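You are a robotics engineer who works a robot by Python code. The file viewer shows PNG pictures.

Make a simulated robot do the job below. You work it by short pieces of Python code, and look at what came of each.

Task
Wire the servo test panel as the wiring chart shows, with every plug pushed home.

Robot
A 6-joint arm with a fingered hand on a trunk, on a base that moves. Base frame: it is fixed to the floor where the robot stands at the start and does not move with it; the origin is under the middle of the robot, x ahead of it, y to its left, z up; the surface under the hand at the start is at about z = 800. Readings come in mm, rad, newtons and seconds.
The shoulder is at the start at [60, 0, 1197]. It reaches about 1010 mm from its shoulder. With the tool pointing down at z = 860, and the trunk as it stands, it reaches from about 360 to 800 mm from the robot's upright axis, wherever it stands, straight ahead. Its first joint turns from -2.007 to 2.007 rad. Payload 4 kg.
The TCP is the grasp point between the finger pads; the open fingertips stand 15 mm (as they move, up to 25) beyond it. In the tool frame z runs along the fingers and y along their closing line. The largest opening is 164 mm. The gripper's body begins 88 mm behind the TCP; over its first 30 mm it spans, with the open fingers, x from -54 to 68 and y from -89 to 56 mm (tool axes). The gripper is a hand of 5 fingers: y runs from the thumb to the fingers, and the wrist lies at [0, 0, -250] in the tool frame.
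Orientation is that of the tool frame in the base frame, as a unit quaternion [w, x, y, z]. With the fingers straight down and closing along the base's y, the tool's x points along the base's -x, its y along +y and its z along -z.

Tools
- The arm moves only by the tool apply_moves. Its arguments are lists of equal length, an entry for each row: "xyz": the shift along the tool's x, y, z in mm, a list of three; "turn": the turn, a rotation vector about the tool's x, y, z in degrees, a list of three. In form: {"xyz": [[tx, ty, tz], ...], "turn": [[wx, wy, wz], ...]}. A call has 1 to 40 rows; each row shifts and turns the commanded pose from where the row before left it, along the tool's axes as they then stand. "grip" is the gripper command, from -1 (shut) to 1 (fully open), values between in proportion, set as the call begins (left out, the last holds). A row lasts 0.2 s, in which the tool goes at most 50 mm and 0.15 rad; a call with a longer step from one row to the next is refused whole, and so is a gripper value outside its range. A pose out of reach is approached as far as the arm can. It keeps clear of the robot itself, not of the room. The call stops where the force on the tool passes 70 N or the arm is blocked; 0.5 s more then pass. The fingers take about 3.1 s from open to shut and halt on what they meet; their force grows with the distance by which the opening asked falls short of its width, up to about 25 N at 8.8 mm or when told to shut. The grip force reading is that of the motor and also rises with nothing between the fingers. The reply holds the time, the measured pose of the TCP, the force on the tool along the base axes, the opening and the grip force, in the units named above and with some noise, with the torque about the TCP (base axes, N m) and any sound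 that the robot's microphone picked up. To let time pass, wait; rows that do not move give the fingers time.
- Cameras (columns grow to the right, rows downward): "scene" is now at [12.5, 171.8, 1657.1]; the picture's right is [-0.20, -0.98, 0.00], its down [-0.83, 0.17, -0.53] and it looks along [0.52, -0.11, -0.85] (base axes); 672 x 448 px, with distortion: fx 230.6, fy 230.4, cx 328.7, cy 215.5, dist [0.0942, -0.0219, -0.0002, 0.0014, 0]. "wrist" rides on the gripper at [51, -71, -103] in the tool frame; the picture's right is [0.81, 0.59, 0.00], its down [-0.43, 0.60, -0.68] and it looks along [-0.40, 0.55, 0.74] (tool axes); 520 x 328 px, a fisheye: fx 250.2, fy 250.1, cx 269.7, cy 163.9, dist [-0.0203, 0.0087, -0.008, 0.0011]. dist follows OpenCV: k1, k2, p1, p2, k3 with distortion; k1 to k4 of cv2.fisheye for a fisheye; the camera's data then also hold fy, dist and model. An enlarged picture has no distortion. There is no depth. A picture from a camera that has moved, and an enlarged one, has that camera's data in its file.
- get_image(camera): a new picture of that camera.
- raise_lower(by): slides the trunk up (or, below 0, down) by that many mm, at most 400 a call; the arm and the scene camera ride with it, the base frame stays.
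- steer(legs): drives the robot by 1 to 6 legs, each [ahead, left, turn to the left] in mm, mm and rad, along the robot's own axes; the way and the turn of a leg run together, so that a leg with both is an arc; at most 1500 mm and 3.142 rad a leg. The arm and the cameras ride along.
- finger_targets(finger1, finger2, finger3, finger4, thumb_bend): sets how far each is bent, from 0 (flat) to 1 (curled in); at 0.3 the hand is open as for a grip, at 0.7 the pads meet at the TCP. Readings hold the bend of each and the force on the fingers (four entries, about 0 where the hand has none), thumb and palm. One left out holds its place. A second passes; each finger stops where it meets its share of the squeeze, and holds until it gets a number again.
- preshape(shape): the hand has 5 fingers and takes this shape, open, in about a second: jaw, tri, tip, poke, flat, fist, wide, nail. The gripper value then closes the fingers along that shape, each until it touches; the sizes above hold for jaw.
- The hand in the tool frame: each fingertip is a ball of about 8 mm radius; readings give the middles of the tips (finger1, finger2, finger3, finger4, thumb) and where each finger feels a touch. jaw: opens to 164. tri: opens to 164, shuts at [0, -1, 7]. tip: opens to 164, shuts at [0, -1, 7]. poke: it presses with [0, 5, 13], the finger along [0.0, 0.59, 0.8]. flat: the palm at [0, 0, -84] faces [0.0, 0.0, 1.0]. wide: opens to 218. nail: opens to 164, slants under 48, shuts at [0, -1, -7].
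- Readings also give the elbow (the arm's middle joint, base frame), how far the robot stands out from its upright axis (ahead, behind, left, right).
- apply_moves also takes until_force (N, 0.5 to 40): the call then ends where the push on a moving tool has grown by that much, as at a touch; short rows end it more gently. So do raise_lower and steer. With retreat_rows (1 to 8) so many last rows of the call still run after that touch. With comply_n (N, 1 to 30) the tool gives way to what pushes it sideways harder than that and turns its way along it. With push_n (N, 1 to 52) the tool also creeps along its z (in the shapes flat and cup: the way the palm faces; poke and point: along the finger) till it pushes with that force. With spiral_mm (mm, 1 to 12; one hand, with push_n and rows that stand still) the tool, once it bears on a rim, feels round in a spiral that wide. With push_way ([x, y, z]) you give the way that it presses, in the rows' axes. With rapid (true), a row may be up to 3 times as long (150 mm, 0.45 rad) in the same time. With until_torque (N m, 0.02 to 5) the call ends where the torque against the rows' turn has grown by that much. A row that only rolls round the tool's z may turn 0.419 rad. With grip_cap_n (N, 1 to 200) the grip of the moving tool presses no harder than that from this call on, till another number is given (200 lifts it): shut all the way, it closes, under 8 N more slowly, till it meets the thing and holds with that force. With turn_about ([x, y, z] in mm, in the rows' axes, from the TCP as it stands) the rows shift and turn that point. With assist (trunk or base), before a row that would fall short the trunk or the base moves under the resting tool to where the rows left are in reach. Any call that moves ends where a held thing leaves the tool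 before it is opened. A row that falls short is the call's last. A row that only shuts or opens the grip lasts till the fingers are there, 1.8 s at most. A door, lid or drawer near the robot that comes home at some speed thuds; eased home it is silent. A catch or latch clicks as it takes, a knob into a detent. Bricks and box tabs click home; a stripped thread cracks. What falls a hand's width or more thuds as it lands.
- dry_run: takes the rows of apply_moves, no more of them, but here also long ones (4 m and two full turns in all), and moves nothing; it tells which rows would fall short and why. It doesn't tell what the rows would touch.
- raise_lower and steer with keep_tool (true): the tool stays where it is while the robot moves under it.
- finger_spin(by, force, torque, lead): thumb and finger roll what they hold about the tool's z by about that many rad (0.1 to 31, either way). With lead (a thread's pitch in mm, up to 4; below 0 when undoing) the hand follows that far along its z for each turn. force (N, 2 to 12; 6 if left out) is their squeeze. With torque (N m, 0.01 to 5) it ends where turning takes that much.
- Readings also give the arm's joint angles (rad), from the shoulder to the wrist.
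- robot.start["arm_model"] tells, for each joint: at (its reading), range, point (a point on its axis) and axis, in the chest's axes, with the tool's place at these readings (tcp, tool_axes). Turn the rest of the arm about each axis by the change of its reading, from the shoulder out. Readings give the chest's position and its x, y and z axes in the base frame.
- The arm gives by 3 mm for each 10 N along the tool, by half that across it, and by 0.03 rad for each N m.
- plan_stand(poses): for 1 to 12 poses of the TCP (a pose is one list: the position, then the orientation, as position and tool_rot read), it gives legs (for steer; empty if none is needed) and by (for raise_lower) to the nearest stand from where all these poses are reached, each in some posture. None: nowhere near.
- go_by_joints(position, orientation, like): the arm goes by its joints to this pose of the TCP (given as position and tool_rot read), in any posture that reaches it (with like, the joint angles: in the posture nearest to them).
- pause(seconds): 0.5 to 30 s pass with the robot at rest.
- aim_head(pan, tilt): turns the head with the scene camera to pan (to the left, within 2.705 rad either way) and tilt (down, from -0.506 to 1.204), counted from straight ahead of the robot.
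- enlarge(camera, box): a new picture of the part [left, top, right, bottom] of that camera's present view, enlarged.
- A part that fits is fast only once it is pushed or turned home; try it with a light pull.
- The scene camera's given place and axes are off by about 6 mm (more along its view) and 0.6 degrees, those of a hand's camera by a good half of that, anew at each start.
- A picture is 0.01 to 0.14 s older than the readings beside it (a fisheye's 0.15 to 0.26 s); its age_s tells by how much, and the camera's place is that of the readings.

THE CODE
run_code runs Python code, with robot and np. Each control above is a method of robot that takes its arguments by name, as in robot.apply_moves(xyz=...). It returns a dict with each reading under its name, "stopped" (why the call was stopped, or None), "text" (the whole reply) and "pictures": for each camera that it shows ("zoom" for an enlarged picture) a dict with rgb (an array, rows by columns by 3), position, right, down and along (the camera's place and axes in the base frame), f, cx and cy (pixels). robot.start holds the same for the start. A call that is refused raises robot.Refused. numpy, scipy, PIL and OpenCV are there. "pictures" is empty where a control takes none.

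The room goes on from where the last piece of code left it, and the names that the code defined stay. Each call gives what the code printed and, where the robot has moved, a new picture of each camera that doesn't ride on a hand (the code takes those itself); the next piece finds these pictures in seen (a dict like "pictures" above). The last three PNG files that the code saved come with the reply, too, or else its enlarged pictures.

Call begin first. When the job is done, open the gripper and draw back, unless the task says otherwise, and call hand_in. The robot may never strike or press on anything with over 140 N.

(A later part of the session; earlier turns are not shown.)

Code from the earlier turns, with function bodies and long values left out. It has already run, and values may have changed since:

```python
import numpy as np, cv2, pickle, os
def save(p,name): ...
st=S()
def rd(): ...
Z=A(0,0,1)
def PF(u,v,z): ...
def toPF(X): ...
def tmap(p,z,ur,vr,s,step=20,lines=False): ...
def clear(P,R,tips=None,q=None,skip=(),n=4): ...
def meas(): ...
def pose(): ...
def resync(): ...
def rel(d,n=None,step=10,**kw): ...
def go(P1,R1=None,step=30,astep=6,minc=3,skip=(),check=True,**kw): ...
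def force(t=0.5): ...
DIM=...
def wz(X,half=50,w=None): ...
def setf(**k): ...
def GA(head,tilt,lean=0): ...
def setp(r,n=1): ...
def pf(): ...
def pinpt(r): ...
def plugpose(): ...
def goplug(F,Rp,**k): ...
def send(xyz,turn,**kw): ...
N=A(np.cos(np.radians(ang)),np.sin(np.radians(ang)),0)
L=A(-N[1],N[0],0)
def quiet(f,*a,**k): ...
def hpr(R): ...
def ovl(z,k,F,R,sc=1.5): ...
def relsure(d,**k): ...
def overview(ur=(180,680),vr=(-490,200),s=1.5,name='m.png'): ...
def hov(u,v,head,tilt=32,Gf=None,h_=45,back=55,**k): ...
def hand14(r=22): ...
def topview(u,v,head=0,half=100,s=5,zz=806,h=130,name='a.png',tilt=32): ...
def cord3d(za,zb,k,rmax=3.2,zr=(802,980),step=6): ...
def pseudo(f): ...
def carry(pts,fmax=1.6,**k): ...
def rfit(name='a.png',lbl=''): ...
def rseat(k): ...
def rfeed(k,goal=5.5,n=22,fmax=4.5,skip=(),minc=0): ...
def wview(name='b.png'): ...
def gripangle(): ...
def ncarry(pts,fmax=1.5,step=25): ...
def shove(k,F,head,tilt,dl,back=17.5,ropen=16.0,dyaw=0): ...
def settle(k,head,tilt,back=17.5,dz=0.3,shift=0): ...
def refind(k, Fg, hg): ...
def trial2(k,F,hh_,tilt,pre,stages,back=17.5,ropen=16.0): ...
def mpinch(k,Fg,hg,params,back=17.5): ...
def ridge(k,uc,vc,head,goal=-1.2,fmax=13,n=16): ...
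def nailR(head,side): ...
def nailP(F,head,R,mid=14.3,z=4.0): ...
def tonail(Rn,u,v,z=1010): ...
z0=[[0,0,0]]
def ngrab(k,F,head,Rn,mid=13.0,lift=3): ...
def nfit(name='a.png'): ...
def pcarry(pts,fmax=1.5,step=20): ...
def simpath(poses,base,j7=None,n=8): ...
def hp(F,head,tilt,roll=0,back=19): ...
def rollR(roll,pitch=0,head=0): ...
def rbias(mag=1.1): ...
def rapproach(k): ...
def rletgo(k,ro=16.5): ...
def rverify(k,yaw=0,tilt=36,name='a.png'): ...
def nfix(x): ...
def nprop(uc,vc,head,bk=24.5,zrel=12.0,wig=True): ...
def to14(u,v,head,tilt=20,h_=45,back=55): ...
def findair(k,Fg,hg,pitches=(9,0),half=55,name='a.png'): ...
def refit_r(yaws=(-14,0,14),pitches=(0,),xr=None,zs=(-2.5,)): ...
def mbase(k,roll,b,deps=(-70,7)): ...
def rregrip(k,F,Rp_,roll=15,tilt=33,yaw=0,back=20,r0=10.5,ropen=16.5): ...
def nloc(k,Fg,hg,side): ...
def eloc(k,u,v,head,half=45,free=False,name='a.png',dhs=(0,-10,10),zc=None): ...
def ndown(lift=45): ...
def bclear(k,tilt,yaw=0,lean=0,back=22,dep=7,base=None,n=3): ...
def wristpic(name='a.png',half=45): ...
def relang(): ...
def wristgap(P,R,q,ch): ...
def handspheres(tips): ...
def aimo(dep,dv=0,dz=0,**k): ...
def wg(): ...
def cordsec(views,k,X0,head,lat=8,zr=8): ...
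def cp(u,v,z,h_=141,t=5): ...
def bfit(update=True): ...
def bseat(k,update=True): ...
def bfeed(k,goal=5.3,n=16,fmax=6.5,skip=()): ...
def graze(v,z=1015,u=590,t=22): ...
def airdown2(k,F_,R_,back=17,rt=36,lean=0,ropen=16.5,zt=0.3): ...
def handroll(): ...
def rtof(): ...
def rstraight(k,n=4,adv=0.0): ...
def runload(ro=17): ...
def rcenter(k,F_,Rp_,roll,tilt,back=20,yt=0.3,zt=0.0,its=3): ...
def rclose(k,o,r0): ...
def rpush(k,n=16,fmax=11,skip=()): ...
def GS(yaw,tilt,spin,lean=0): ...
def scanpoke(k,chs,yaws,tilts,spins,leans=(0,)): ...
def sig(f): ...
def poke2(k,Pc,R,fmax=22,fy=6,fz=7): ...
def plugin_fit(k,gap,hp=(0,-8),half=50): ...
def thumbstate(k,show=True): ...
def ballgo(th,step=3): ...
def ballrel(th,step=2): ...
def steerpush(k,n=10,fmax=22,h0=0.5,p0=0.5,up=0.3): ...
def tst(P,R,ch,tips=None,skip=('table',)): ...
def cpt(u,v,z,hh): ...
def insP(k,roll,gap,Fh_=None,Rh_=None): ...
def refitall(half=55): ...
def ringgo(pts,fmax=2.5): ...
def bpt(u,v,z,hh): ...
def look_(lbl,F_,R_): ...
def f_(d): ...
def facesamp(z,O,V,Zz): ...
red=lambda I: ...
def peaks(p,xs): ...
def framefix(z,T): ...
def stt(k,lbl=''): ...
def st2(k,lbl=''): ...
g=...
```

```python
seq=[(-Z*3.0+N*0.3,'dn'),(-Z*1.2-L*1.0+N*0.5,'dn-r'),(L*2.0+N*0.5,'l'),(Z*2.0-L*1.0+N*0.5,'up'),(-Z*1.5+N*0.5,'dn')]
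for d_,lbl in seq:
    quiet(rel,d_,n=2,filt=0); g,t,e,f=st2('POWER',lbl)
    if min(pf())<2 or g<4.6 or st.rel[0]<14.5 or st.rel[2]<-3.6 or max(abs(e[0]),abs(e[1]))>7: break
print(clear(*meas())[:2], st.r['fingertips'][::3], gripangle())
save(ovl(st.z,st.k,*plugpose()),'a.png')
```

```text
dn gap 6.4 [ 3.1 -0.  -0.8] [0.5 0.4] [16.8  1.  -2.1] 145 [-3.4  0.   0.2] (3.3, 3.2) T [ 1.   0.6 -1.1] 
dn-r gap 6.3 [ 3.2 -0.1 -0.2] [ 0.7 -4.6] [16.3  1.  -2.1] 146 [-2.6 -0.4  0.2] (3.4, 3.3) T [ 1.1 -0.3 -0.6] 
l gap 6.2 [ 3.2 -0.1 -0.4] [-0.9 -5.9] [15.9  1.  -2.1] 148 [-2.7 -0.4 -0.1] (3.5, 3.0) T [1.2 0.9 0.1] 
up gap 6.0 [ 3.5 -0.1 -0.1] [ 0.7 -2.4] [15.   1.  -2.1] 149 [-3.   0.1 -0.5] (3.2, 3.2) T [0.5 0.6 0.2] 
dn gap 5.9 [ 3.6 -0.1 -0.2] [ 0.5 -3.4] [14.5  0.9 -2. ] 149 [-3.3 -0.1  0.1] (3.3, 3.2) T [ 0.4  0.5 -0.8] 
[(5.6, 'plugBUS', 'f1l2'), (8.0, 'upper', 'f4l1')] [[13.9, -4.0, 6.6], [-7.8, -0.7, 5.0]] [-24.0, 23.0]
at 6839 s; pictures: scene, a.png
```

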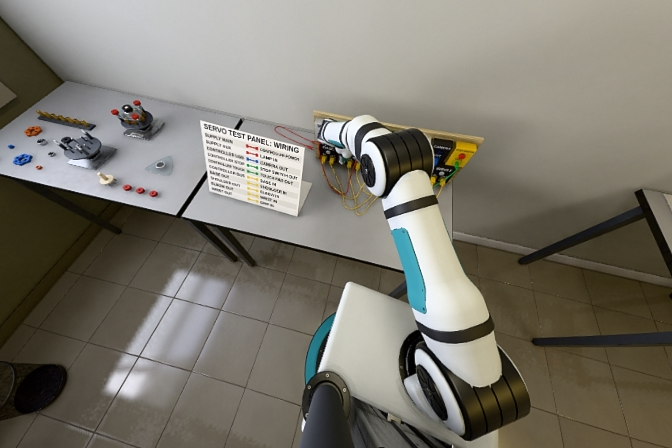

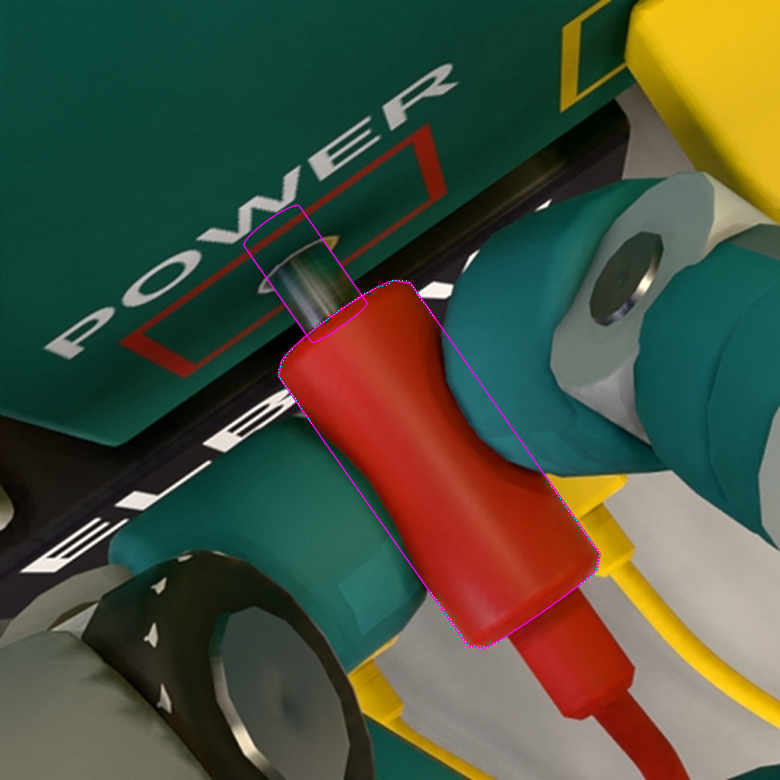

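```python
for f in [send,setp,st2,runload,rpush,rfeed,steerpush,thumbstate,ballrel,framefix,look_]:
    try:
        print(pseudo(f)); print('-----')
    except Exception as e: print(f,e)
```

```text
  copy pop_exce reraise
  0 None import_n =>io 0 None import_n =>contextlib
  'until_force' kw contains JF
  io .StringIO|self ()0 =>b
  contextlib .redirect_stdout|self b ()1 before_w _send xyz, turn tup2 map0 kw dict_mer ()1 =>r None None None ()2 push_exc with_exc to_bool JT reraise pop_exce J
  r 'stopped' [] to_bool JF print 'stop:' r 'stopped' [] None 45 binary_s ()2
  r ret 
  _send xyz, turn tup2 map0 kw dict_mer ()1 ret 
-----
  range n ()1 get_iter for_iter =>i setf r, r ('f1', 'f4') ()2 J end_for ret None
-----
  rd ()0 toPF st .r 'mean force' [] ()1 =>f quiet rfit None ()2 unpack_s =>F_, R_ framefix st .z st .T ()2 unpack_s =>T, sz =>I
  float T, F_ - N @ ()1 =>gap toPF F_, R_ None None sli2 0 tup2 [] 9.5 * + T - ()1 =>t hpr R_ ()1 =>e, gap st =>gap
  print lbl 'gap %.1f' gap % np .round|self t 1 ()2 np .round|self e None 2 binary_s 1 ()2 np .round|self st .rel 1 ()2 st .inf 'n' [] np .round|self f 1 ()2 pf ()0 'T' np .round|self toPF T st .T - ()1 1 ()2 st .snd to_bool JF 'SND' J '' ()11 gap, t e, f tup4 ret 
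-----
  range 3 ()1 get_iter for_iter =>i end_for
  toPF st .r 'mean force' [] ()1 =>f
  f 0 [] -1.2 bool(>) JF J
  relsure N max f 0 [] 0.4 * -2.0 ()2 * 2 0 ('n', 'filt') ()3 rd ()0 J
  setp ro ()1 rd ()0 resync ()0 ret None
-----
  rseat k ()1 unpack_s =>gap, t =>e, f st .rel 0 [] st .rel 2 [] =>z0_, x0 False st =>snd 'steps' =>out
  range n ()1 get_iter for_iter =>i end_for
  st .rel 0 [] DIM st .k [] 'Lm' [] + 0.5 max t 0 [] 0 ()2 * - =>lev
  L np .clip|self np .radians|self e 0 [] ()1 lev * 0.5 * 0.12 f 1 [] * + -0.7 0.7 ()3 * Z np .clip|self np .radians|self e 1 [] ()1 neg lev * 0.5 * 0.1 f 2 [] * + -0.7 0.7 ()3 * + =>corr
  quiet rel N f 0 [] -4 bool(>) JF 1.3 J 1.0 * corr + 2 0 ('n', 'filt') ()4 rd ()0
  rseat k ()1 unpack_s =>gap, t =>e, f clear meas ()0 'skip' skip map1 ()1 0 [] =>c
  print 'gap %.1f hp%s rel%s n%d F%s %s %s' gap np .round|self e None 2 binary_s 1 ()2 np .round|self st .rel 1 ()2 st .inf 'n' [] np .round|self f 1 ()2 pf ()0 c 0 [] 4 bool(<) JF c J '' tup7 % ()1
  st .snd to_bool JF 'snap' =>out J
  st .rel 0 [] x0 3.5 - bool(<) JT min pf ()0 ()1 3 bool(<) JT abs st .rel 2 [] z0_ - ()1 2.5 bool(>) JT st .inf 'n' [] 45 bool(<) JF 'slip' =>out J
  c 0 [] 1.5 bool(<) JF 'near' =>out J
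  f 0 [] fmax neg bool(<) JT J 'force' =>out J
  print out ()1 save ovl st .z st .k lis2 plugpose ()0 list_ext ()6 ()0 'a.png' ()2 out ret 
-----
  rseat k ()1 unpack_s =>gap, t =>e, f st .rel 0 [] st .rel 2 [] =>z0, x0 e .copy|self ()0 =>e0 'steps' =>out lis0 =>log DIM st .k [] 'Lm' [] =>Lm
  range n ()1 get_iter for_iter =>i end_for
  st .rel 0 [] Lm + 0.5 max t 0 [] 0 ()2 * - =>lev
  t 0 [] -0.9 bool(<) JF min 1.5 -0.3 t 0 [] - 0.6 + ()2 J t 0 [] 2.8 bool(<) JF 0.7 J f 0 [] -2 bool(>) JF 1.4 J 1.0 =>adv
  t 0 [] -0.5 bool(<) JF np .zeros|self 3 ()1 J L np .clip|self np .radians|self e 0 [] e0 0 [] t 0 [] 3 < * - ()1 lev * 0.6 * 0.12 f 1 [] * + -0.7 0.7 ()3 * Z np .clip|self np .radians|self e 1 [] e0 1 [] t 0 [] 3 < * - ()1 neg lev * 0.6 * 0.1 f 2 [] * + -0.7 0.7 ()3 * + =>corr
  quiet rel N adv * corr + 2 0 ('n', 'filt') ()4 rd ()0
  rseat k ()1 unpack_s =>gap, t =>e, f clear pose ()0 'skip' skip map1 ()1 0 [] =>c
  log .append|self 'gap %.1f tip%s hp%s rel%s n%d F%s %s %s' gap np .round|self t 1 ()2 np .round|self e None 2 binary_s 1 ()2 np .round|self st .rel 1 ()2 st .inf 'n' [] np .round|self f 1 ()2 pf ()0 c 0 [] 3 bool(<) JF c J '' tup8 % ()1
  gap, goal bool(<) JF 'in' =>out J
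  t 0 [] 1.5 bool(<) JF f 0 [] -1.6 bool(<) JF 'rim' =>out J
  st .rel 0 [] x0 2.5 - bool(<) JT min pf ()0 ()1 1.0 bool(<) JT st .rel 2 [] z0 1.5 - bool(<) JT st .inf 'n' [] 45 bool(<) JF 'slip' =>out J
  c 0 [] minc bool(<) JF 'near' =>out J
  f 0 [] fmax neg bool(<) JT J 'force' =>out J
  print '\n' .join|self log ()1 ()1 print out ()1 save ovl st .z st .k lis2 plugpose ()0 list_ext ()6 ()0 'a.png' ()2 out ret 
-----
  range n ()1 get_iter for_iter =>i end_for
  L np .clip|self st .hp 0 [] h0 - 0.4 * -1.2 1.2 ()3 * Z np .clip|self st .hp 1 [] p0 - neg 0.4 * up + -1.2 1.5 ()3 * + =>c
  quiet rel N 1.4 * c + 2 0 ('n', 'filt') ()4 thumbstate k ()1 =>o
  st .snd to_bool JT o 3 [] 0 [] fmax neg bool(<) JT max abs st .hp 0 [] ()1 abs st .hp 1 [] ()1 ()2 9 bool(>) JT J
  o ret  o ret 
-----
  force ()0 =>f meas ()0 unpack_s =>P, Rm
  P, Rm A st .r 'fingertips' [] 4 [] ()1 @ + =>B toPF B st .T - ()1 =>th
  plugin_fit k st .gap st .hp ()3 unpack_s =>F_, Rp_ =>inf, z
  hpr Rp_ ()1 =>e, e None 2 binary_s st =>hp float st .T F_ - N @ ()1 st =>gap
  Rp_ .T B, F_ - @ =>rel_
  print 'th' np .round|self th 1 ()2 'F' np .round|self toPF F_ st .T - ()1 1 ()2 'hp' np .round|self e None 2 binary_s 1 ()2 inf 'n' [] 'ball' np .round|self rel_ 1 ()2 'f' np .round|self f 1 ()2 st .r 'fingertips' [] 4 [] st .snd to_bool JF 'SND' J '' ()13
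  show to_bool JF save ovl z KIND k [] F_, Rp_ ()4 'a.png' ()2
  th, F_ Rp_, f rel_ tup5 ret 
-----
  pose ()0 unpack_s =>P, R P, R A lis0 (0.1, -0.1, 6.6) list_ext ()1 @ + =>B quiet rel st .T PF th ()0 + B - step 0 ('step', 'filt') ()4 ret None
-----
  np .meshgrid|self np .arange|self 18 -18 -0.1 ()3 np .arange|self 18 -18 -0.1 ()3 ()2 unpack_s =>V, Zz
  range 3 ()1 get_iter for_iter =>it end_for
  facesamp z, T V, Zz ()4 =>I red I ()1 =>r_
  Zz None None sli2 0 tup2 [] -1 > Zz None None sli2 0 tup2 [] 8 < & =>sel peaks r_, sel [] .mean|self 0 ()1 V 0 [] ()2 unpack_s =>a, b
  np .abs|self V 0 [] ()1 5.5 > np .abs|self V 0 [] ()1 10.5 < & =>s2 peaks r_ None None sli2 s2 tup2 [] .mean|self 1 ()1 Zz None None sli2 0 tup2 [] ()2 unpack_s =>c, d
  a, b - 26.45 / =>sc_, T L a, b + * 2 / + Z c, d + * 2 / + =>Pm
  z 'position' [] Pm, z 'position' [] - sc_ / + =>T J
  T a b - c d - tup2 I tup3 ret 
-----
  rd ()0 wz F_, R_ None None sli2 0 tup2 [] 14 * - 55 ()2 =>z edgefit z 'R' F_, R_ (3, 3, 3, 0.01, 8, 8) (24, 14, 7, 4, 3) ('prior', 'it') ()6 unpack_s =>Fa, Ra =>inf pose ()0 unpack_s =>P, R
  st .r 'fingertips' [] =>tp, P R A tp 0 [] ()1 A tp 3 [] ()1 + @ 2 / + =>pin
  hpr Ra ()1 =>e Rz ang e 0 [] + ()1 Ry e 1 [] ()1 @ =>Ra
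  print lbl np .round|self toPF Fa ()1 1 ()2 np .round|self e None 2 binary_s 1 ()2 'G' np .round|self Ra .T Fa, P R pinpt 13.0 ()1 @ + - @ 1 ()2 'tips' np .round|self Ra .T Fa, pin - @ 1 ()2 inf 'n' [] pf ()0 gripangle ()0 st .r 'mean force' [] tp 0 [] tp 3 [] ()13
  save ovl z 'R' Fa, Ra ()4 'a.png' ()2 Fa, Ra tup2 ret 
-----
at 6839 s; pictures: none, as the robot has not moved
```

```python
print(pseudo(setf)); print(pseudo(rel)); print(pseudo(relsure)); print(pseudo(rd)); print(pseudo(resync))
o=st2('POWER','now')
print(st.r['fingertips'], st.r.keys())
save(ovl(st.z,'R',*plugpose()),'a.png')
```

```text
map0 =>o
  k .items|self ()0 get_iter for_iter unpack_s =>n, r end_for
  int n 1 [] ()1 =>i
  i 5 bool(==) JF 0.6 26 r - 203 / + o 'thumb_bend' => J
  0.6 28.7 r - 205 / + o 'finger' i format_s str2 => J
  ft () map0 o dict_mer ()1 ret 
  pose ()0 unpack_s =>P, R n copy to_bool JT max 1 int np .ceil|self np .linalg .norm|self d ()1 step / ()1 ()1 ()2 =>n
  send R .T A d ()1 @ n / .tolist|self ()0 lis1 n * lis0 (0, 0, 0) list_ext lis1 n * tup2 map0 kw dict_mer ()1 ret 
  pose ()0 0 [] A d ()1 + =>P1 quiet rel d tup2 map0 k dict_mer ()1 =>r
  r 'stopped' [] to_bool JF 'left the tool' r 'stopped' [] contains JF quiet rel P1 pose ()0 0 [] - tup2 map0 k dict_mer ()1 =>r
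  r ret 
  upd robot .pause|self 0.5 ('seconds',) ()1 ()1 ret 
  None st =>cmd pose ()0 ret 
now gap 5.9 [ 3.6 -0.1 -0.2] [ 0.5 -3.4] [14.5  0.9 -2.1] 149 [-3.1 -0.2  0.1] (3.3, 3.2) T [ 0.4  0.5 -0.8] 
[[13.9, -4.0, 6.6], [15.6, 21.4, -31.6], [-15.7, 22.1, -33.1], [-7.8, -0.7, 5.0], [0.3, 29.0, -40.5]] dict_keys(['stopped', 'text', 'time', 'position', 'tool_rot', 'ft_force', 'mean force', 'wrist_torque', 'width', 'grip_force', 'shape', 'bend', 'finger forces', 'fingertips', 'touch', 'joint angles', 'elbow', 'trunk travel left (down, up)', 'robot x, y, heading', 'stands out', 'chest position', 'chest axes', 'head pan, tilt', 'pictures'])
at 6839 s; pictures: scene, a.png
```

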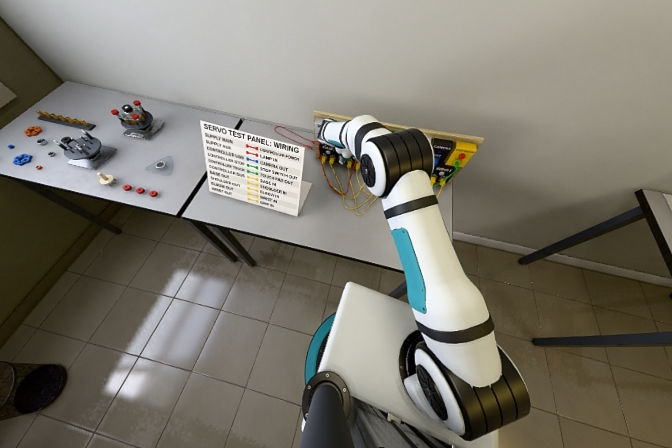

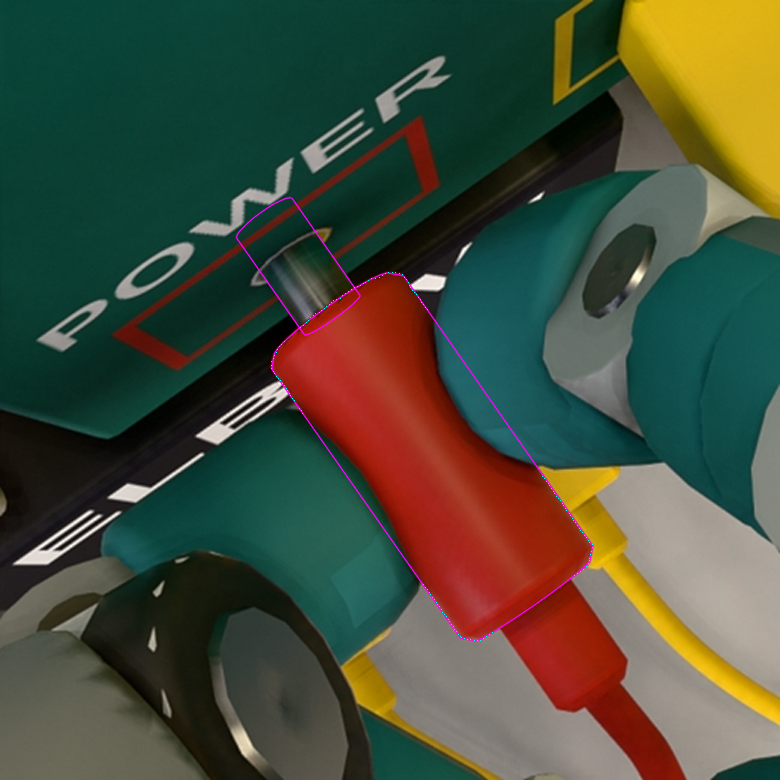

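```python
for i in range(3):
    quiet(rel,-N*0.8+Z*0.25,n=2,filt=0)
    o=st2('POWER','unload')
    if o[3][0]>-0.8: break
print(st.r['bend'],st.r['finger forces'],st.r['grip_force'])
save(ovl(st.z,'R',*plugpose()),'a.png')
```

```text
unload gap 5.9 [ 3.6 -0.1 -0.1] [ 0.9 -3.7] [14.8  1.  -2.1] 146 [-2.3  0.1  0. ] (3.0, 3.2) T [-0.2  0.7 -0.5] 
unload gap 5.8 [ 3.7 -0.   0.3] [ 2.  -1.9] [14.3  1.  -2.4] 139 [-1.5  0.4 -0. ] (3.1, 3.3) T [-0.3  1.2 -1.1] 
unload gap 5.8 [ 3.7 -0.1  0.6] [ 1.  -1.4] [14.3  0.9 -1.6] 135 [ 0.2 -0.1 -0.8] (2.8, 3.0) T [-0.5  0.7 -1.2] 
[0.66, 0.76, 0.76, 0.7, 1.0] [2.8, 0.1, 0.0, 3.0, 0.0, 0.1] 2.8
at 6843 s; pictures: scene, a.png
```

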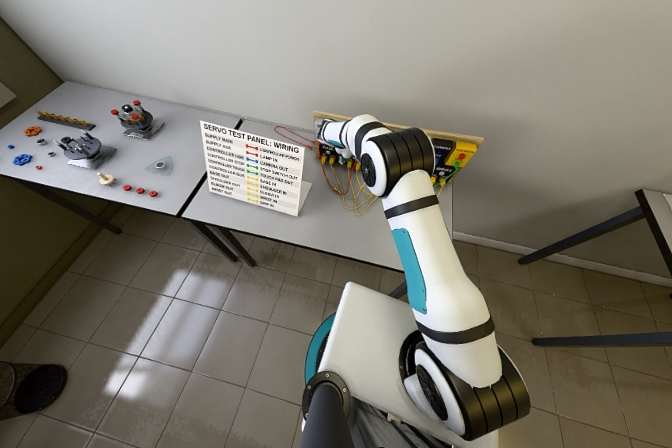

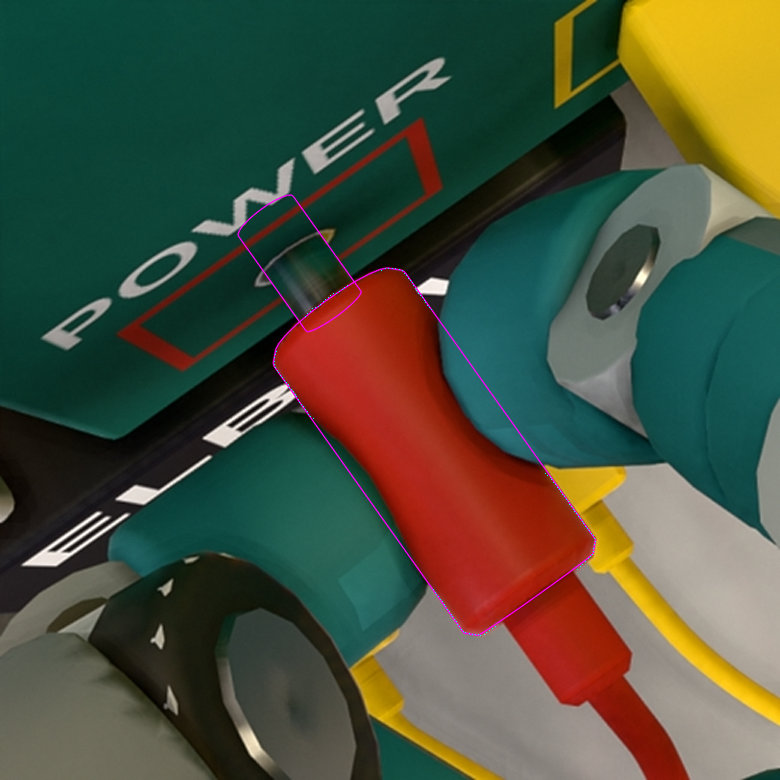

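```python
print(z0)
send(z0,z0,grip_cap_n=19)
o=st2('POWER','cap19'); print(st.r['fingertips'][0],st.r['fingertips'][3])
setp(9.5)
o=st2('POWER','setp'); print(st.r['fingertips'][0],st.r['fingertips'][3])
save(ovl(st.z,'R',*plugpose()),'a.png')
```

```text
[[0, 0, 0]]
STOPPED: stopped in row 1: the held thing left the tool; the commanded pose is now the measured one
cap19 gap 7.9 [ 1.5 -0.1 -0.5] [ 6.1 -4.1] [13.7 -0.6 -3.1] 171 [ 0.2  0.2 -0.1] (1.7, 2.2) T [-0.3  0.6 -0.5] 
[15.1, -4.3, 8.8] [-8.8, 0.2, 5.0]
setp gap 7.9 [ 1.5 -0.1 -0.4] [ 6.1 -4.1] [12.7 -3.9 -3.2] 0 [ 0.2 -0.1 -0.3] (0.0, 0.0) T [-0.3  0.5 -0.6] 
[8.8, -3.6, 5.5] [-8.7, -2.6, 6.5]
at 6846 s; pictures: scene, a.png
```

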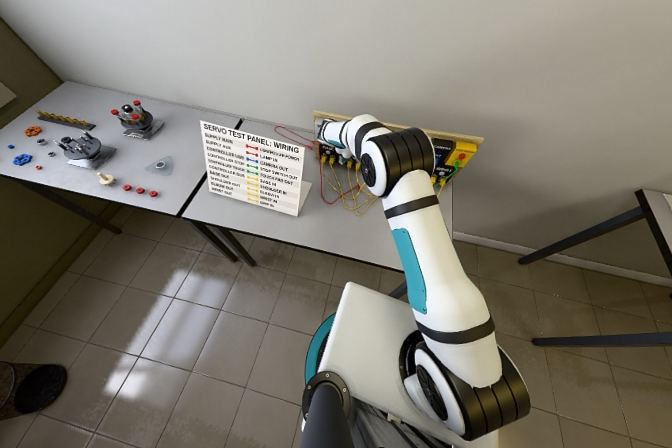

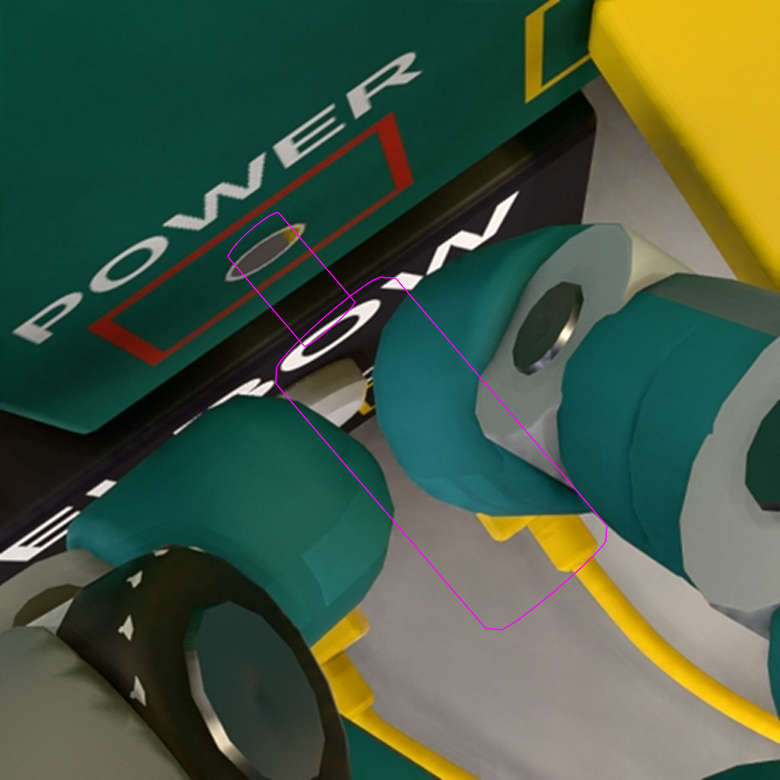

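```python
print(st.r['text'][-600:])
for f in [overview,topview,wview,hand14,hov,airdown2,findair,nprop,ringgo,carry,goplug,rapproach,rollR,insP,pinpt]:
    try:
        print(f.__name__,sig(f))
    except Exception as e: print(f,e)
P,R=pose(); print(toPF(P),np.round(R,2))
r=robot.get_image(camera='wrist'); save(r['pictures']['wrist']['rgb'],'a.png')
```

```text
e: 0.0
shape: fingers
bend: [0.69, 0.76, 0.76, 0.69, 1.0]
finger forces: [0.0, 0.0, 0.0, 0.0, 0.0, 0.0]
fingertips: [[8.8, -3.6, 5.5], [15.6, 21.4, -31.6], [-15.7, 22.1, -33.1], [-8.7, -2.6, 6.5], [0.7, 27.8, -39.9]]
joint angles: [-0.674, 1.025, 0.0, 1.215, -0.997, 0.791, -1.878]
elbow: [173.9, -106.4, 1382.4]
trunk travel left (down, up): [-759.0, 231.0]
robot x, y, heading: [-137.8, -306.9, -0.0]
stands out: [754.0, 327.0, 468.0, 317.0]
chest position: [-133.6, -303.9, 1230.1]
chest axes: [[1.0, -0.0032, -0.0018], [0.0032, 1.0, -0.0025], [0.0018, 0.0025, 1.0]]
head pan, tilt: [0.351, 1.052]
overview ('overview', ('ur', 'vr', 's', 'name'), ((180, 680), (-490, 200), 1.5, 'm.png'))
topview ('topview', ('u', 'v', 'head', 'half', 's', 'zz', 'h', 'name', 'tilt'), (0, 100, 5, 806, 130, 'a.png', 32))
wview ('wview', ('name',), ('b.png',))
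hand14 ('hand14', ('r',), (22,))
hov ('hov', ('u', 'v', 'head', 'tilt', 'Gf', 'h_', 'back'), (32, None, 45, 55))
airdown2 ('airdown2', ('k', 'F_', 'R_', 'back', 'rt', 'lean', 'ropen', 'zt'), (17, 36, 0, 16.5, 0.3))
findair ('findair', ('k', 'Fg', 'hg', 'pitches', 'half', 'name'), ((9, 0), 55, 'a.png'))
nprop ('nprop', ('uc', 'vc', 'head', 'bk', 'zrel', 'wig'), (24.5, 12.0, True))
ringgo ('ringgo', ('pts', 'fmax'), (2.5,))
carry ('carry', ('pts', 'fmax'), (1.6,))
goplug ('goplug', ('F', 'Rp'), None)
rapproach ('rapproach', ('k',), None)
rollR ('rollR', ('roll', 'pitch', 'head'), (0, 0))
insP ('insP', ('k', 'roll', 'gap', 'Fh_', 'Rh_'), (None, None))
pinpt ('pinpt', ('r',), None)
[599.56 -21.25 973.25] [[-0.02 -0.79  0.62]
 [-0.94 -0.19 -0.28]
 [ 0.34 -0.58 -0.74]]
at 6846 s; pictures: a.png
```

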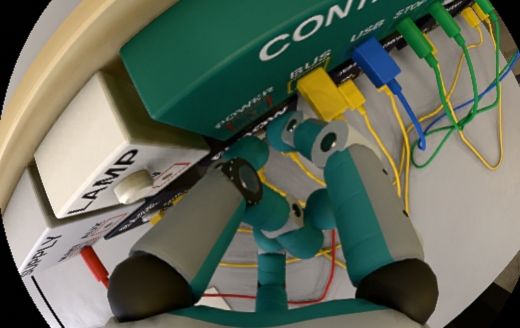

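```python
send(z0,z0,grip_cap_n=200)
resync()
quiet(rel,-N*60+Z*25,step=20)
r=robot.get_image(camera='wrist'); save(cv2.resize(r['pictures']['wrist']['rgb'],None,fx=2,fy=2),'a.png')
quiet(rel,-N*90+Z*70,step=25)
r=robot.get_image(camera='wrist'); save(cv2.resize(r['pictures']['wrist']['rgb'],None,fx=2,fy=2),'b.png')
print(force())
print(pseudo(overview)); print(pseudo(topview)); print(pseudo(ringgo))
```

```text
[ 0.21 -0.15  0.23]
  swap
  scene ()0 =>sc proj sc, ur get_iter u v swap lis0 swap get_iter for_iter =>u, vr get_iter get_iter for_iter =>v PF u, v 800 ()3 list_app J end_for J end_for swap =>v =>u ()2 =>uv max uv None None sli2 0 tup2 [] .min|self ()0 0 ()2 max uv None None sli2 1 tup2 [] .min|self ()0 25 - 0 ()2 min uv None None sli2 0 tup2 [] .max|self ()0 672 ()2 min uv None None sli2 1 tup2 [] .max|self ()0 448 ()2 lis4 =>b swap =>v =>u reraise
  zoom 'scene' b ()2 =>z tmap z 804 ur, vr s 50 True ()7 =>img save img, name ()2 z ret 
  GA head, tilt ()2 =>R PF u, v TZ h + ()3 R pinpt 15 ()1 @ - hd head ()1 75 * - np .cross|self Z hd head ()1 ()2 25 * + =>P jgo P, R ()2 rd ()0
  wz PF u, v zz ()3 min 160 half 250 * h 120 + / 1.35 * ()2 ()2 =>z save tmap z, zz u, half - u, half + tup2 v, half - v, half + tup2 s 10 False ()7 name ()2 z ret 
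  pts get_iter for_iter unpack_s =>u, v =>z, h_ =>t end_for
  GA h_, t ()2 =>R PF u, v z ()3 R pinpt 8 ()1 @ - =>P
  quiet go P, R 5 3 ('step', 'astep') ()5 =>r force 0.5 ()1 =>f
  print u, v z tup3 np .round|self f 1 ()2 pf ()0 np .round|self st .r 'joint angles' [] 4 None binary_s 1 ()2 ()4
  np .linalg .norm|self f ()1 fmax bool(>) JT J ret False
  ret True
at 6850 s; pictures: scene, a.png, b.png
```

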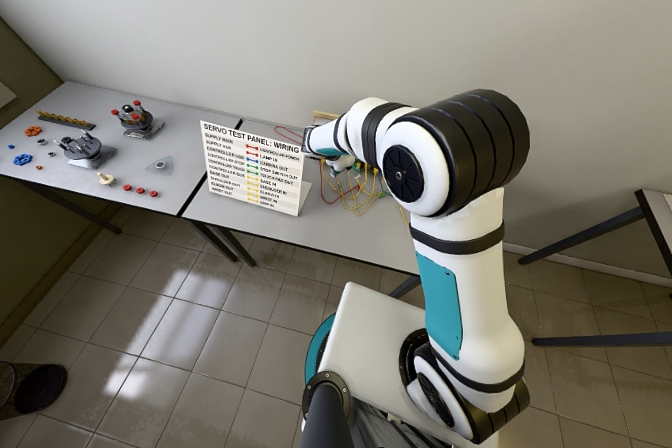

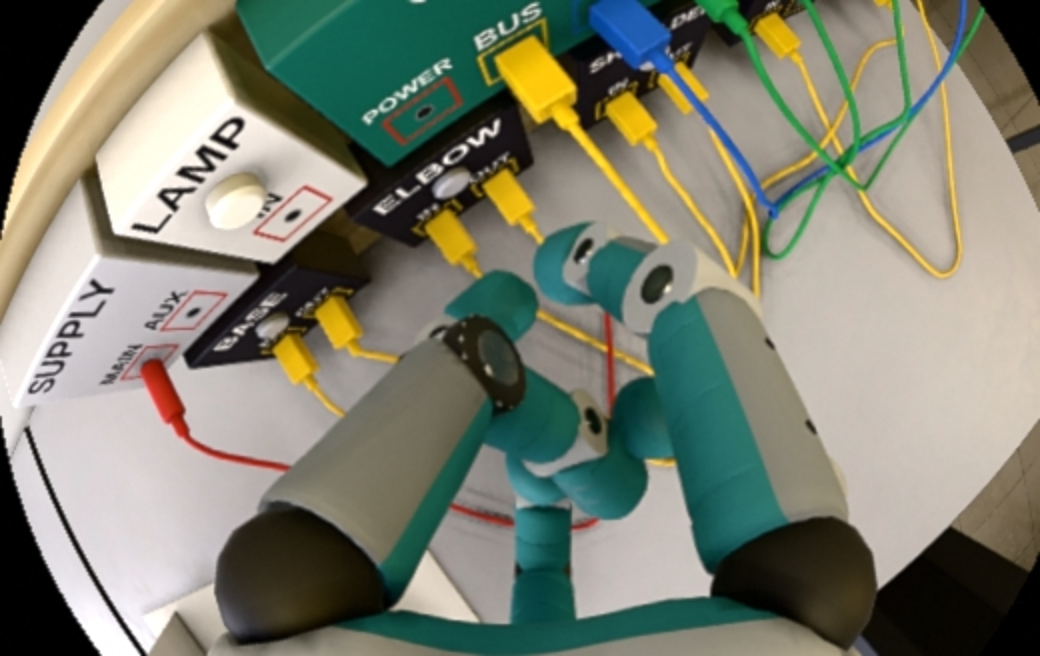

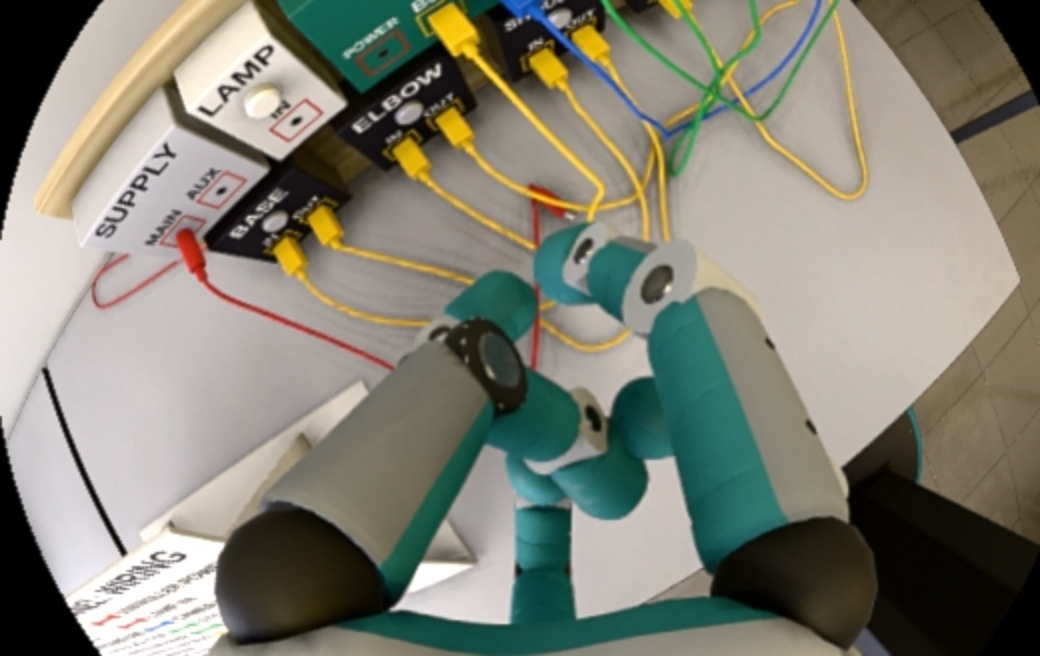

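```python
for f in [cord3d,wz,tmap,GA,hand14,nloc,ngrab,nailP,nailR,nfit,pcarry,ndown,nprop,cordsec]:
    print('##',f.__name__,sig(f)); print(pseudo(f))
print(DIM['R'])
z1=wz(PF(520,-50,815),130); save(z1['rgb'],'a.png')
```

```text
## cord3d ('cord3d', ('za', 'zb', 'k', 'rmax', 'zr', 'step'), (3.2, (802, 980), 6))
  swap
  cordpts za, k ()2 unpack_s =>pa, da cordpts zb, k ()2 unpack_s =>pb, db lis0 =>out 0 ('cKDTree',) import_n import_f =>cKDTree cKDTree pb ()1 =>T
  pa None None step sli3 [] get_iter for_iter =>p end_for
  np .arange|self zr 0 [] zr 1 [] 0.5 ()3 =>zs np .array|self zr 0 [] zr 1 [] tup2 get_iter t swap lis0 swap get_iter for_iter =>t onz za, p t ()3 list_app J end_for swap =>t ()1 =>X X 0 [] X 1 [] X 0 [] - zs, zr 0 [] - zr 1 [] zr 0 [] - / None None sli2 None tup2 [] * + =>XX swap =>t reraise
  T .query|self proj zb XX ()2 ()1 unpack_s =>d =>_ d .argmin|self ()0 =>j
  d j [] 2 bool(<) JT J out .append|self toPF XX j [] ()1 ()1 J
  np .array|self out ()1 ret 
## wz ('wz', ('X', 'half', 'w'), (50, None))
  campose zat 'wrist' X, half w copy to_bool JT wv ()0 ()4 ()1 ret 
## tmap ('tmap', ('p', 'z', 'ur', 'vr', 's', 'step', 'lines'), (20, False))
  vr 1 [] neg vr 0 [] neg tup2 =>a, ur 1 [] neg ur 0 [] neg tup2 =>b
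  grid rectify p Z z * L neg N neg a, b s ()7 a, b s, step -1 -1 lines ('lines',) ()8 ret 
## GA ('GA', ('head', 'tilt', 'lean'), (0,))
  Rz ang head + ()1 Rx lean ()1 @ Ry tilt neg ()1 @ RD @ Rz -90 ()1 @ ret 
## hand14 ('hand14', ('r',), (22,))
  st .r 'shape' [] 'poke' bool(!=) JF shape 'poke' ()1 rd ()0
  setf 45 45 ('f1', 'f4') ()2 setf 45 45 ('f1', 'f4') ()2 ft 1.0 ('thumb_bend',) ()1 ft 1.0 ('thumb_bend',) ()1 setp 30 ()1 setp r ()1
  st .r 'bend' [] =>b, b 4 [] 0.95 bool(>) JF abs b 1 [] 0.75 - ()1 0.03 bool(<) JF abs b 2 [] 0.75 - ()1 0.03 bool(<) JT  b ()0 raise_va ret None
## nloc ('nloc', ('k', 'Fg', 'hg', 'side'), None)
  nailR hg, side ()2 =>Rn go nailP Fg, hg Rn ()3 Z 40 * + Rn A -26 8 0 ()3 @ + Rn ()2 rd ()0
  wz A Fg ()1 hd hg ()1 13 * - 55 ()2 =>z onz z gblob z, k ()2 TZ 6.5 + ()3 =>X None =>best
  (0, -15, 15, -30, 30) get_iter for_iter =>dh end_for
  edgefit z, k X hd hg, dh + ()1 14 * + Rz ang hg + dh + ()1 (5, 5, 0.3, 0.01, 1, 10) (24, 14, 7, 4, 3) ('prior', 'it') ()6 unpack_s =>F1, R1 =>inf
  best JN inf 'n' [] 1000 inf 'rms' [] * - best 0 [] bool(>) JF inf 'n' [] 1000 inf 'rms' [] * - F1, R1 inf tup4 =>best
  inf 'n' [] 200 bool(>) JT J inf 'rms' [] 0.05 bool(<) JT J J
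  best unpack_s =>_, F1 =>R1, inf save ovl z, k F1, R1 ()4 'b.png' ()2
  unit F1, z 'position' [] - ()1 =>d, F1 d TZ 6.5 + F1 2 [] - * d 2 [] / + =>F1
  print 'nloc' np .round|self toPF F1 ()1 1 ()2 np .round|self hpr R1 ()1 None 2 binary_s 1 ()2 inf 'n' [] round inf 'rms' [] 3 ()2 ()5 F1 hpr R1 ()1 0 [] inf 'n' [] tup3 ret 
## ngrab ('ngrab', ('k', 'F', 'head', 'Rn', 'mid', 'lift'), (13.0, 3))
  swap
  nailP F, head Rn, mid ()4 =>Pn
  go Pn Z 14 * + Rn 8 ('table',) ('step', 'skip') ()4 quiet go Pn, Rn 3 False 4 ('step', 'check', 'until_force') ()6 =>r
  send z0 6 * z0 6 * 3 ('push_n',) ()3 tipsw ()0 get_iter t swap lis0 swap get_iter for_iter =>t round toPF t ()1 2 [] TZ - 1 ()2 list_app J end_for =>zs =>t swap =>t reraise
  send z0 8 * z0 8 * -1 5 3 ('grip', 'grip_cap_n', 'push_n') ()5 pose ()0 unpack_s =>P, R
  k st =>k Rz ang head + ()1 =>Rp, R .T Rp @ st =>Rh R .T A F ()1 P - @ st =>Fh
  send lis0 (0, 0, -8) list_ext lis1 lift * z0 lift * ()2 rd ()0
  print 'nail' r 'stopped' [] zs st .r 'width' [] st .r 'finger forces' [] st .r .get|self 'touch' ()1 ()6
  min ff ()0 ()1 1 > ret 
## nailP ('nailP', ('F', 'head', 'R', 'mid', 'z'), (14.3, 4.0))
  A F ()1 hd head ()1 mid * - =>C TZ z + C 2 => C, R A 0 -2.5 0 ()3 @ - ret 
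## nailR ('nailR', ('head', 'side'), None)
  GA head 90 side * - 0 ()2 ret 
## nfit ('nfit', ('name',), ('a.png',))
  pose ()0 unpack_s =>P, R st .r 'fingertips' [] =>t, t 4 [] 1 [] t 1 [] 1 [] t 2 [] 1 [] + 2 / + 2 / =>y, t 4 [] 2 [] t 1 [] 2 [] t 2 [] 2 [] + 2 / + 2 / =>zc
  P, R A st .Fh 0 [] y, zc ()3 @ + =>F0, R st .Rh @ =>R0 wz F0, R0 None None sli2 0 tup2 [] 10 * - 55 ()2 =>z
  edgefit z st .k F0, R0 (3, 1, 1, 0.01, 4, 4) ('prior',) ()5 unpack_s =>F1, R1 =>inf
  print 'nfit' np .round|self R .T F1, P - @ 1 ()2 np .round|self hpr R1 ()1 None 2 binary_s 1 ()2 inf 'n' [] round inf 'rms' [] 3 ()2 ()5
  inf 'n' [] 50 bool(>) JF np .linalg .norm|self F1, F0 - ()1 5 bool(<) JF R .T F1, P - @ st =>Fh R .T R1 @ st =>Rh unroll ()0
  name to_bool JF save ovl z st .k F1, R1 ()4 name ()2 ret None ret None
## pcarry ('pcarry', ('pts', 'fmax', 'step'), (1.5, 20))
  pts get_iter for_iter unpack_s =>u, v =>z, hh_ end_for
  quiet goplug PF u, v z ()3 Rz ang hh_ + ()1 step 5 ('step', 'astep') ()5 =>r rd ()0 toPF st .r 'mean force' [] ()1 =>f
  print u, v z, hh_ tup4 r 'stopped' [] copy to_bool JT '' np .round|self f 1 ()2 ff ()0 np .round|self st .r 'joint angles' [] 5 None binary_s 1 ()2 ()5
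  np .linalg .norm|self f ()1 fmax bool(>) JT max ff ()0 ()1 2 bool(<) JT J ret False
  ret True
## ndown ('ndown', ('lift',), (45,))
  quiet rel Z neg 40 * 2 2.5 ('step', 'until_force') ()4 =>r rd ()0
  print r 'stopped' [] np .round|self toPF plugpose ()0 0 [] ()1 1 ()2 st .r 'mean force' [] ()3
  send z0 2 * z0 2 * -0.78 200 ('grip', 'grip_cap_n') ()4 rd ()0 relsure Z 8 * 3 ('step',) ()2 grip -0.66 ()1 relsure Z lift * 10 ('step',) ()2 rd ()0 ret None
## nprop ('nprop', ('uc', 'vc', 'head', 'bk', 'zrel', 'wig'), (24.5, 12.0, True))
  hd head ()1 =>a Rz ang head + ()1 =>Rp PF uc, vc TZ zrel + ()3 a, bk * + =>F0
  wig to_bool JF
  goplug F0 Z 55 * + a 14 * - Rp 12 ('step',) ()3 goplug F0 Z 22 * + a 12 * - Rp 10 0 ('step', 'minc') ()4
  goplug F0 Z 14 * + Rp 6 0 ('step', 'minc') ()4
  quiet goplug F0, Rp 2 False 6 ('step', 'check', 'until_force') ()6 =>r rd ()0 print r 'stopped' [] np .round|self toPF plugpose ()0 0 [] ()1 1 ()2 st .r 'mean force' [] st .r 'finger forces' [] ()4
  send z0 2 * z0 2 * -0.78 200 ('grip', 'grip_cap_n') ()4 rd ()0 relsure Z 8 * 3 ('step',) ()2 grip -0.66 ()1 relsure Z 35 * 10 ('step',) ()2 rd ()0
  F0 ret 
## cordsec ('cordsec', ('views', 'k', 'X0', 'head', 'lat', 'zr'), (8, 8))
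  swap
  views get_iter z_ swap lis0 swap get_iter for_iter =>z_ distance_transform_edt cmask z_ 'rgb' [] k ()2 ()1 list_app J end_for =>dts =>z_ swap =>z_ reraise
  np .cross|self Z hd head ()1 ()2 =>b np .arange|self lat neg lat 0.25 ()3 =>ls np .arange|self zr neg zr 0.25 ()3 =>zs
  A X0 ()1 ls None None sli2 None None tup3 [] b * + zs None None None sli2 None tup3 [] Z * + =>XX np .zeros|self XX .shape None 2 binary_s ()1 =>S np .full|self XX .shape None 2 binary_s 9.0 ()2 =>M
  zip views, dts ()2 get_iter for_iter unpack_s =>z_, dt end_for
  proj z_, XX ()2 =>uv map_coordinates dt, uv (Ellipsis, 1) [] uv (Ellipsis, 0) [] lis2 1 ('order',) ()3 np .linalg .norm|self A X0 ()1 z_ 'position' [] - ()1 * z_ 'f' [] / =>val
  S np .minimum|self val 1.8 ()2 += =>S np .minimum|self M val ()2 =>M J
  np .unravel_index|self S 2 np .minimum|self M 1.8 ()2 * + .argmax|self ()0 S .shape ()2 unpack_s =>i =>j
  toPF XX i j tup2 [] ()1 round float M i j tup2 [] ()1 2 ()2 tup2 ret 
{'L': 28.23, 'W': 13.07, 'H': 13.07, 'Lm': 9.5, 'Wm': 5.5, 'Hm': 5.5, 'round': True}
at 6850 s; pictures: a.png
```

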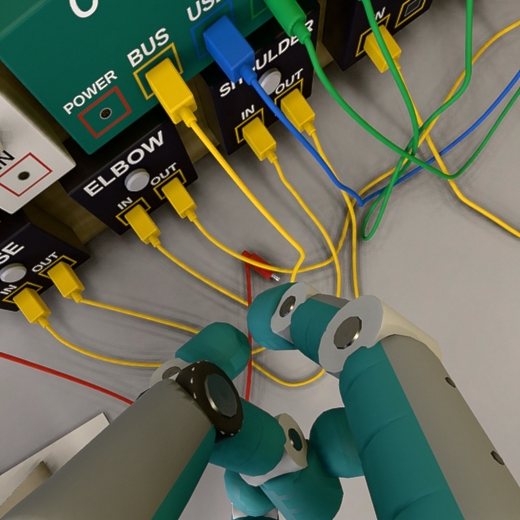

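```python
setp(40)
VV=[]
P0,R0=pose()
for d in [N*0-L*0, -N*50+L*50, -N*50-L*60+Z*10]:
    quiet(go,P0+d-N*20+Z*0,R0,step=25); rd()
    z=wz(PF(480,-10,830),150); VV.append(z)
    print(toPF(z['position']))
save(np.hstack([cv2.resize(z['rgb'],(640,640)) for z in VV[1:]]),'a.png')
save(cv2.resize(VV[0]['rgb'],(800,800)),'b.png')
for a,b in [(1,2),(0,2)]:
    c=cord3d(VV[a],VV[b],'R'); print(np.round(c[np.argsort(c[:,1])][::max(1,len(c)//25)]).tolist())
```

```text
[ 422.25  -27.5  1203.69]
[ 372.61   22.27 1202.61]
[ 372.82  -87.9  1212.79]
[[514.0, -52.0, 852.0], [534.0, -48.0, 806.0], [532.0, -47.0, 806.0], [525.0, -44.0, 813.0], [520.0, -41.0, 811.0], [518.0, -40.0, 812.0], [514.0, -37.0, 812.0], [628.0, -36.0, 978.0], [627.0, -31.0, 980.0], [641.0, -28.0, 967.0], [696.0, -23.0, 892.0], [642.0, -22.0, 966.0], [632.0, -14.0, 976.0], [475.0, 106.0, 828.0], [486.0, 108.0, 840.0], [508.0, 115.0, 862.0], [525.0, 120.0, 888.0], [528.0, 121.0, 894.0], [532.0, 124.0, 894.0], [535.0, 125.0, 900.0], [543.0, 129.0, 906.0], [547.0, 130.0, 916.0], [553.0, 132.0, 922.0], [557.0, 133.0, 932.0], [563.0, 136.0, 936.0], [566.0, 137.0, 948.0], [565.0, 137.0, 942.0], [570.0, 139.0, 950.0], [572.0, 139.0, 954.0], [574.0, 140.0, 960.0], [603.0, 142.0, 969.0]]
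[[546.0, -64.0, 808.0], [539.0, -52.0, 806.0], [533.0, -50.0, 813.0], [531.0, -49.0, 813.0], [528.0, -47.0, 813.0], [525.0, -45.0, 813.0], [520.0, -42.0, 813.0], [517.0, -40.0, 814.0], [625.0, -37.0, 980.0], [502.0, -30.0, 821.0], [499.0, -27.0, 814.0], [471.0, -10.0, 828.0], [512.0, 110.0, 890.0], [529.0, 113.0, 928.0], [524.0, 114.0, 907.0], [523.0, 118.0, 891.0], [537.0, 119.0, 926.0], [546.0, 123.0, 941.0], [547.0, 126.0, 927.0], [536.0, 126.0, 894.0], [557.0, 127.0, 960.0], [526.0, 127.0, 860.0], [557.0, 128.0, 952.0], [557.0, 130.0, 946.0], [547.0, 130.0, 912.0], [565.0, 131.0, 968.0], [566.0, 133.0, 962.0], [558.0, 134.0, 930.0], [565.0, 134.0, 952.0], [579.0, 136.0, 975.0], [575.0, 136.0, 970.0], [573.0, 136.0, 966.0], [568.0, 138.0, 952.0], [574.0, 139.0, 960.0], [655.0, 191.0, 890.0]]
at 6856 s; pictures: scene, a.png, b.png
```

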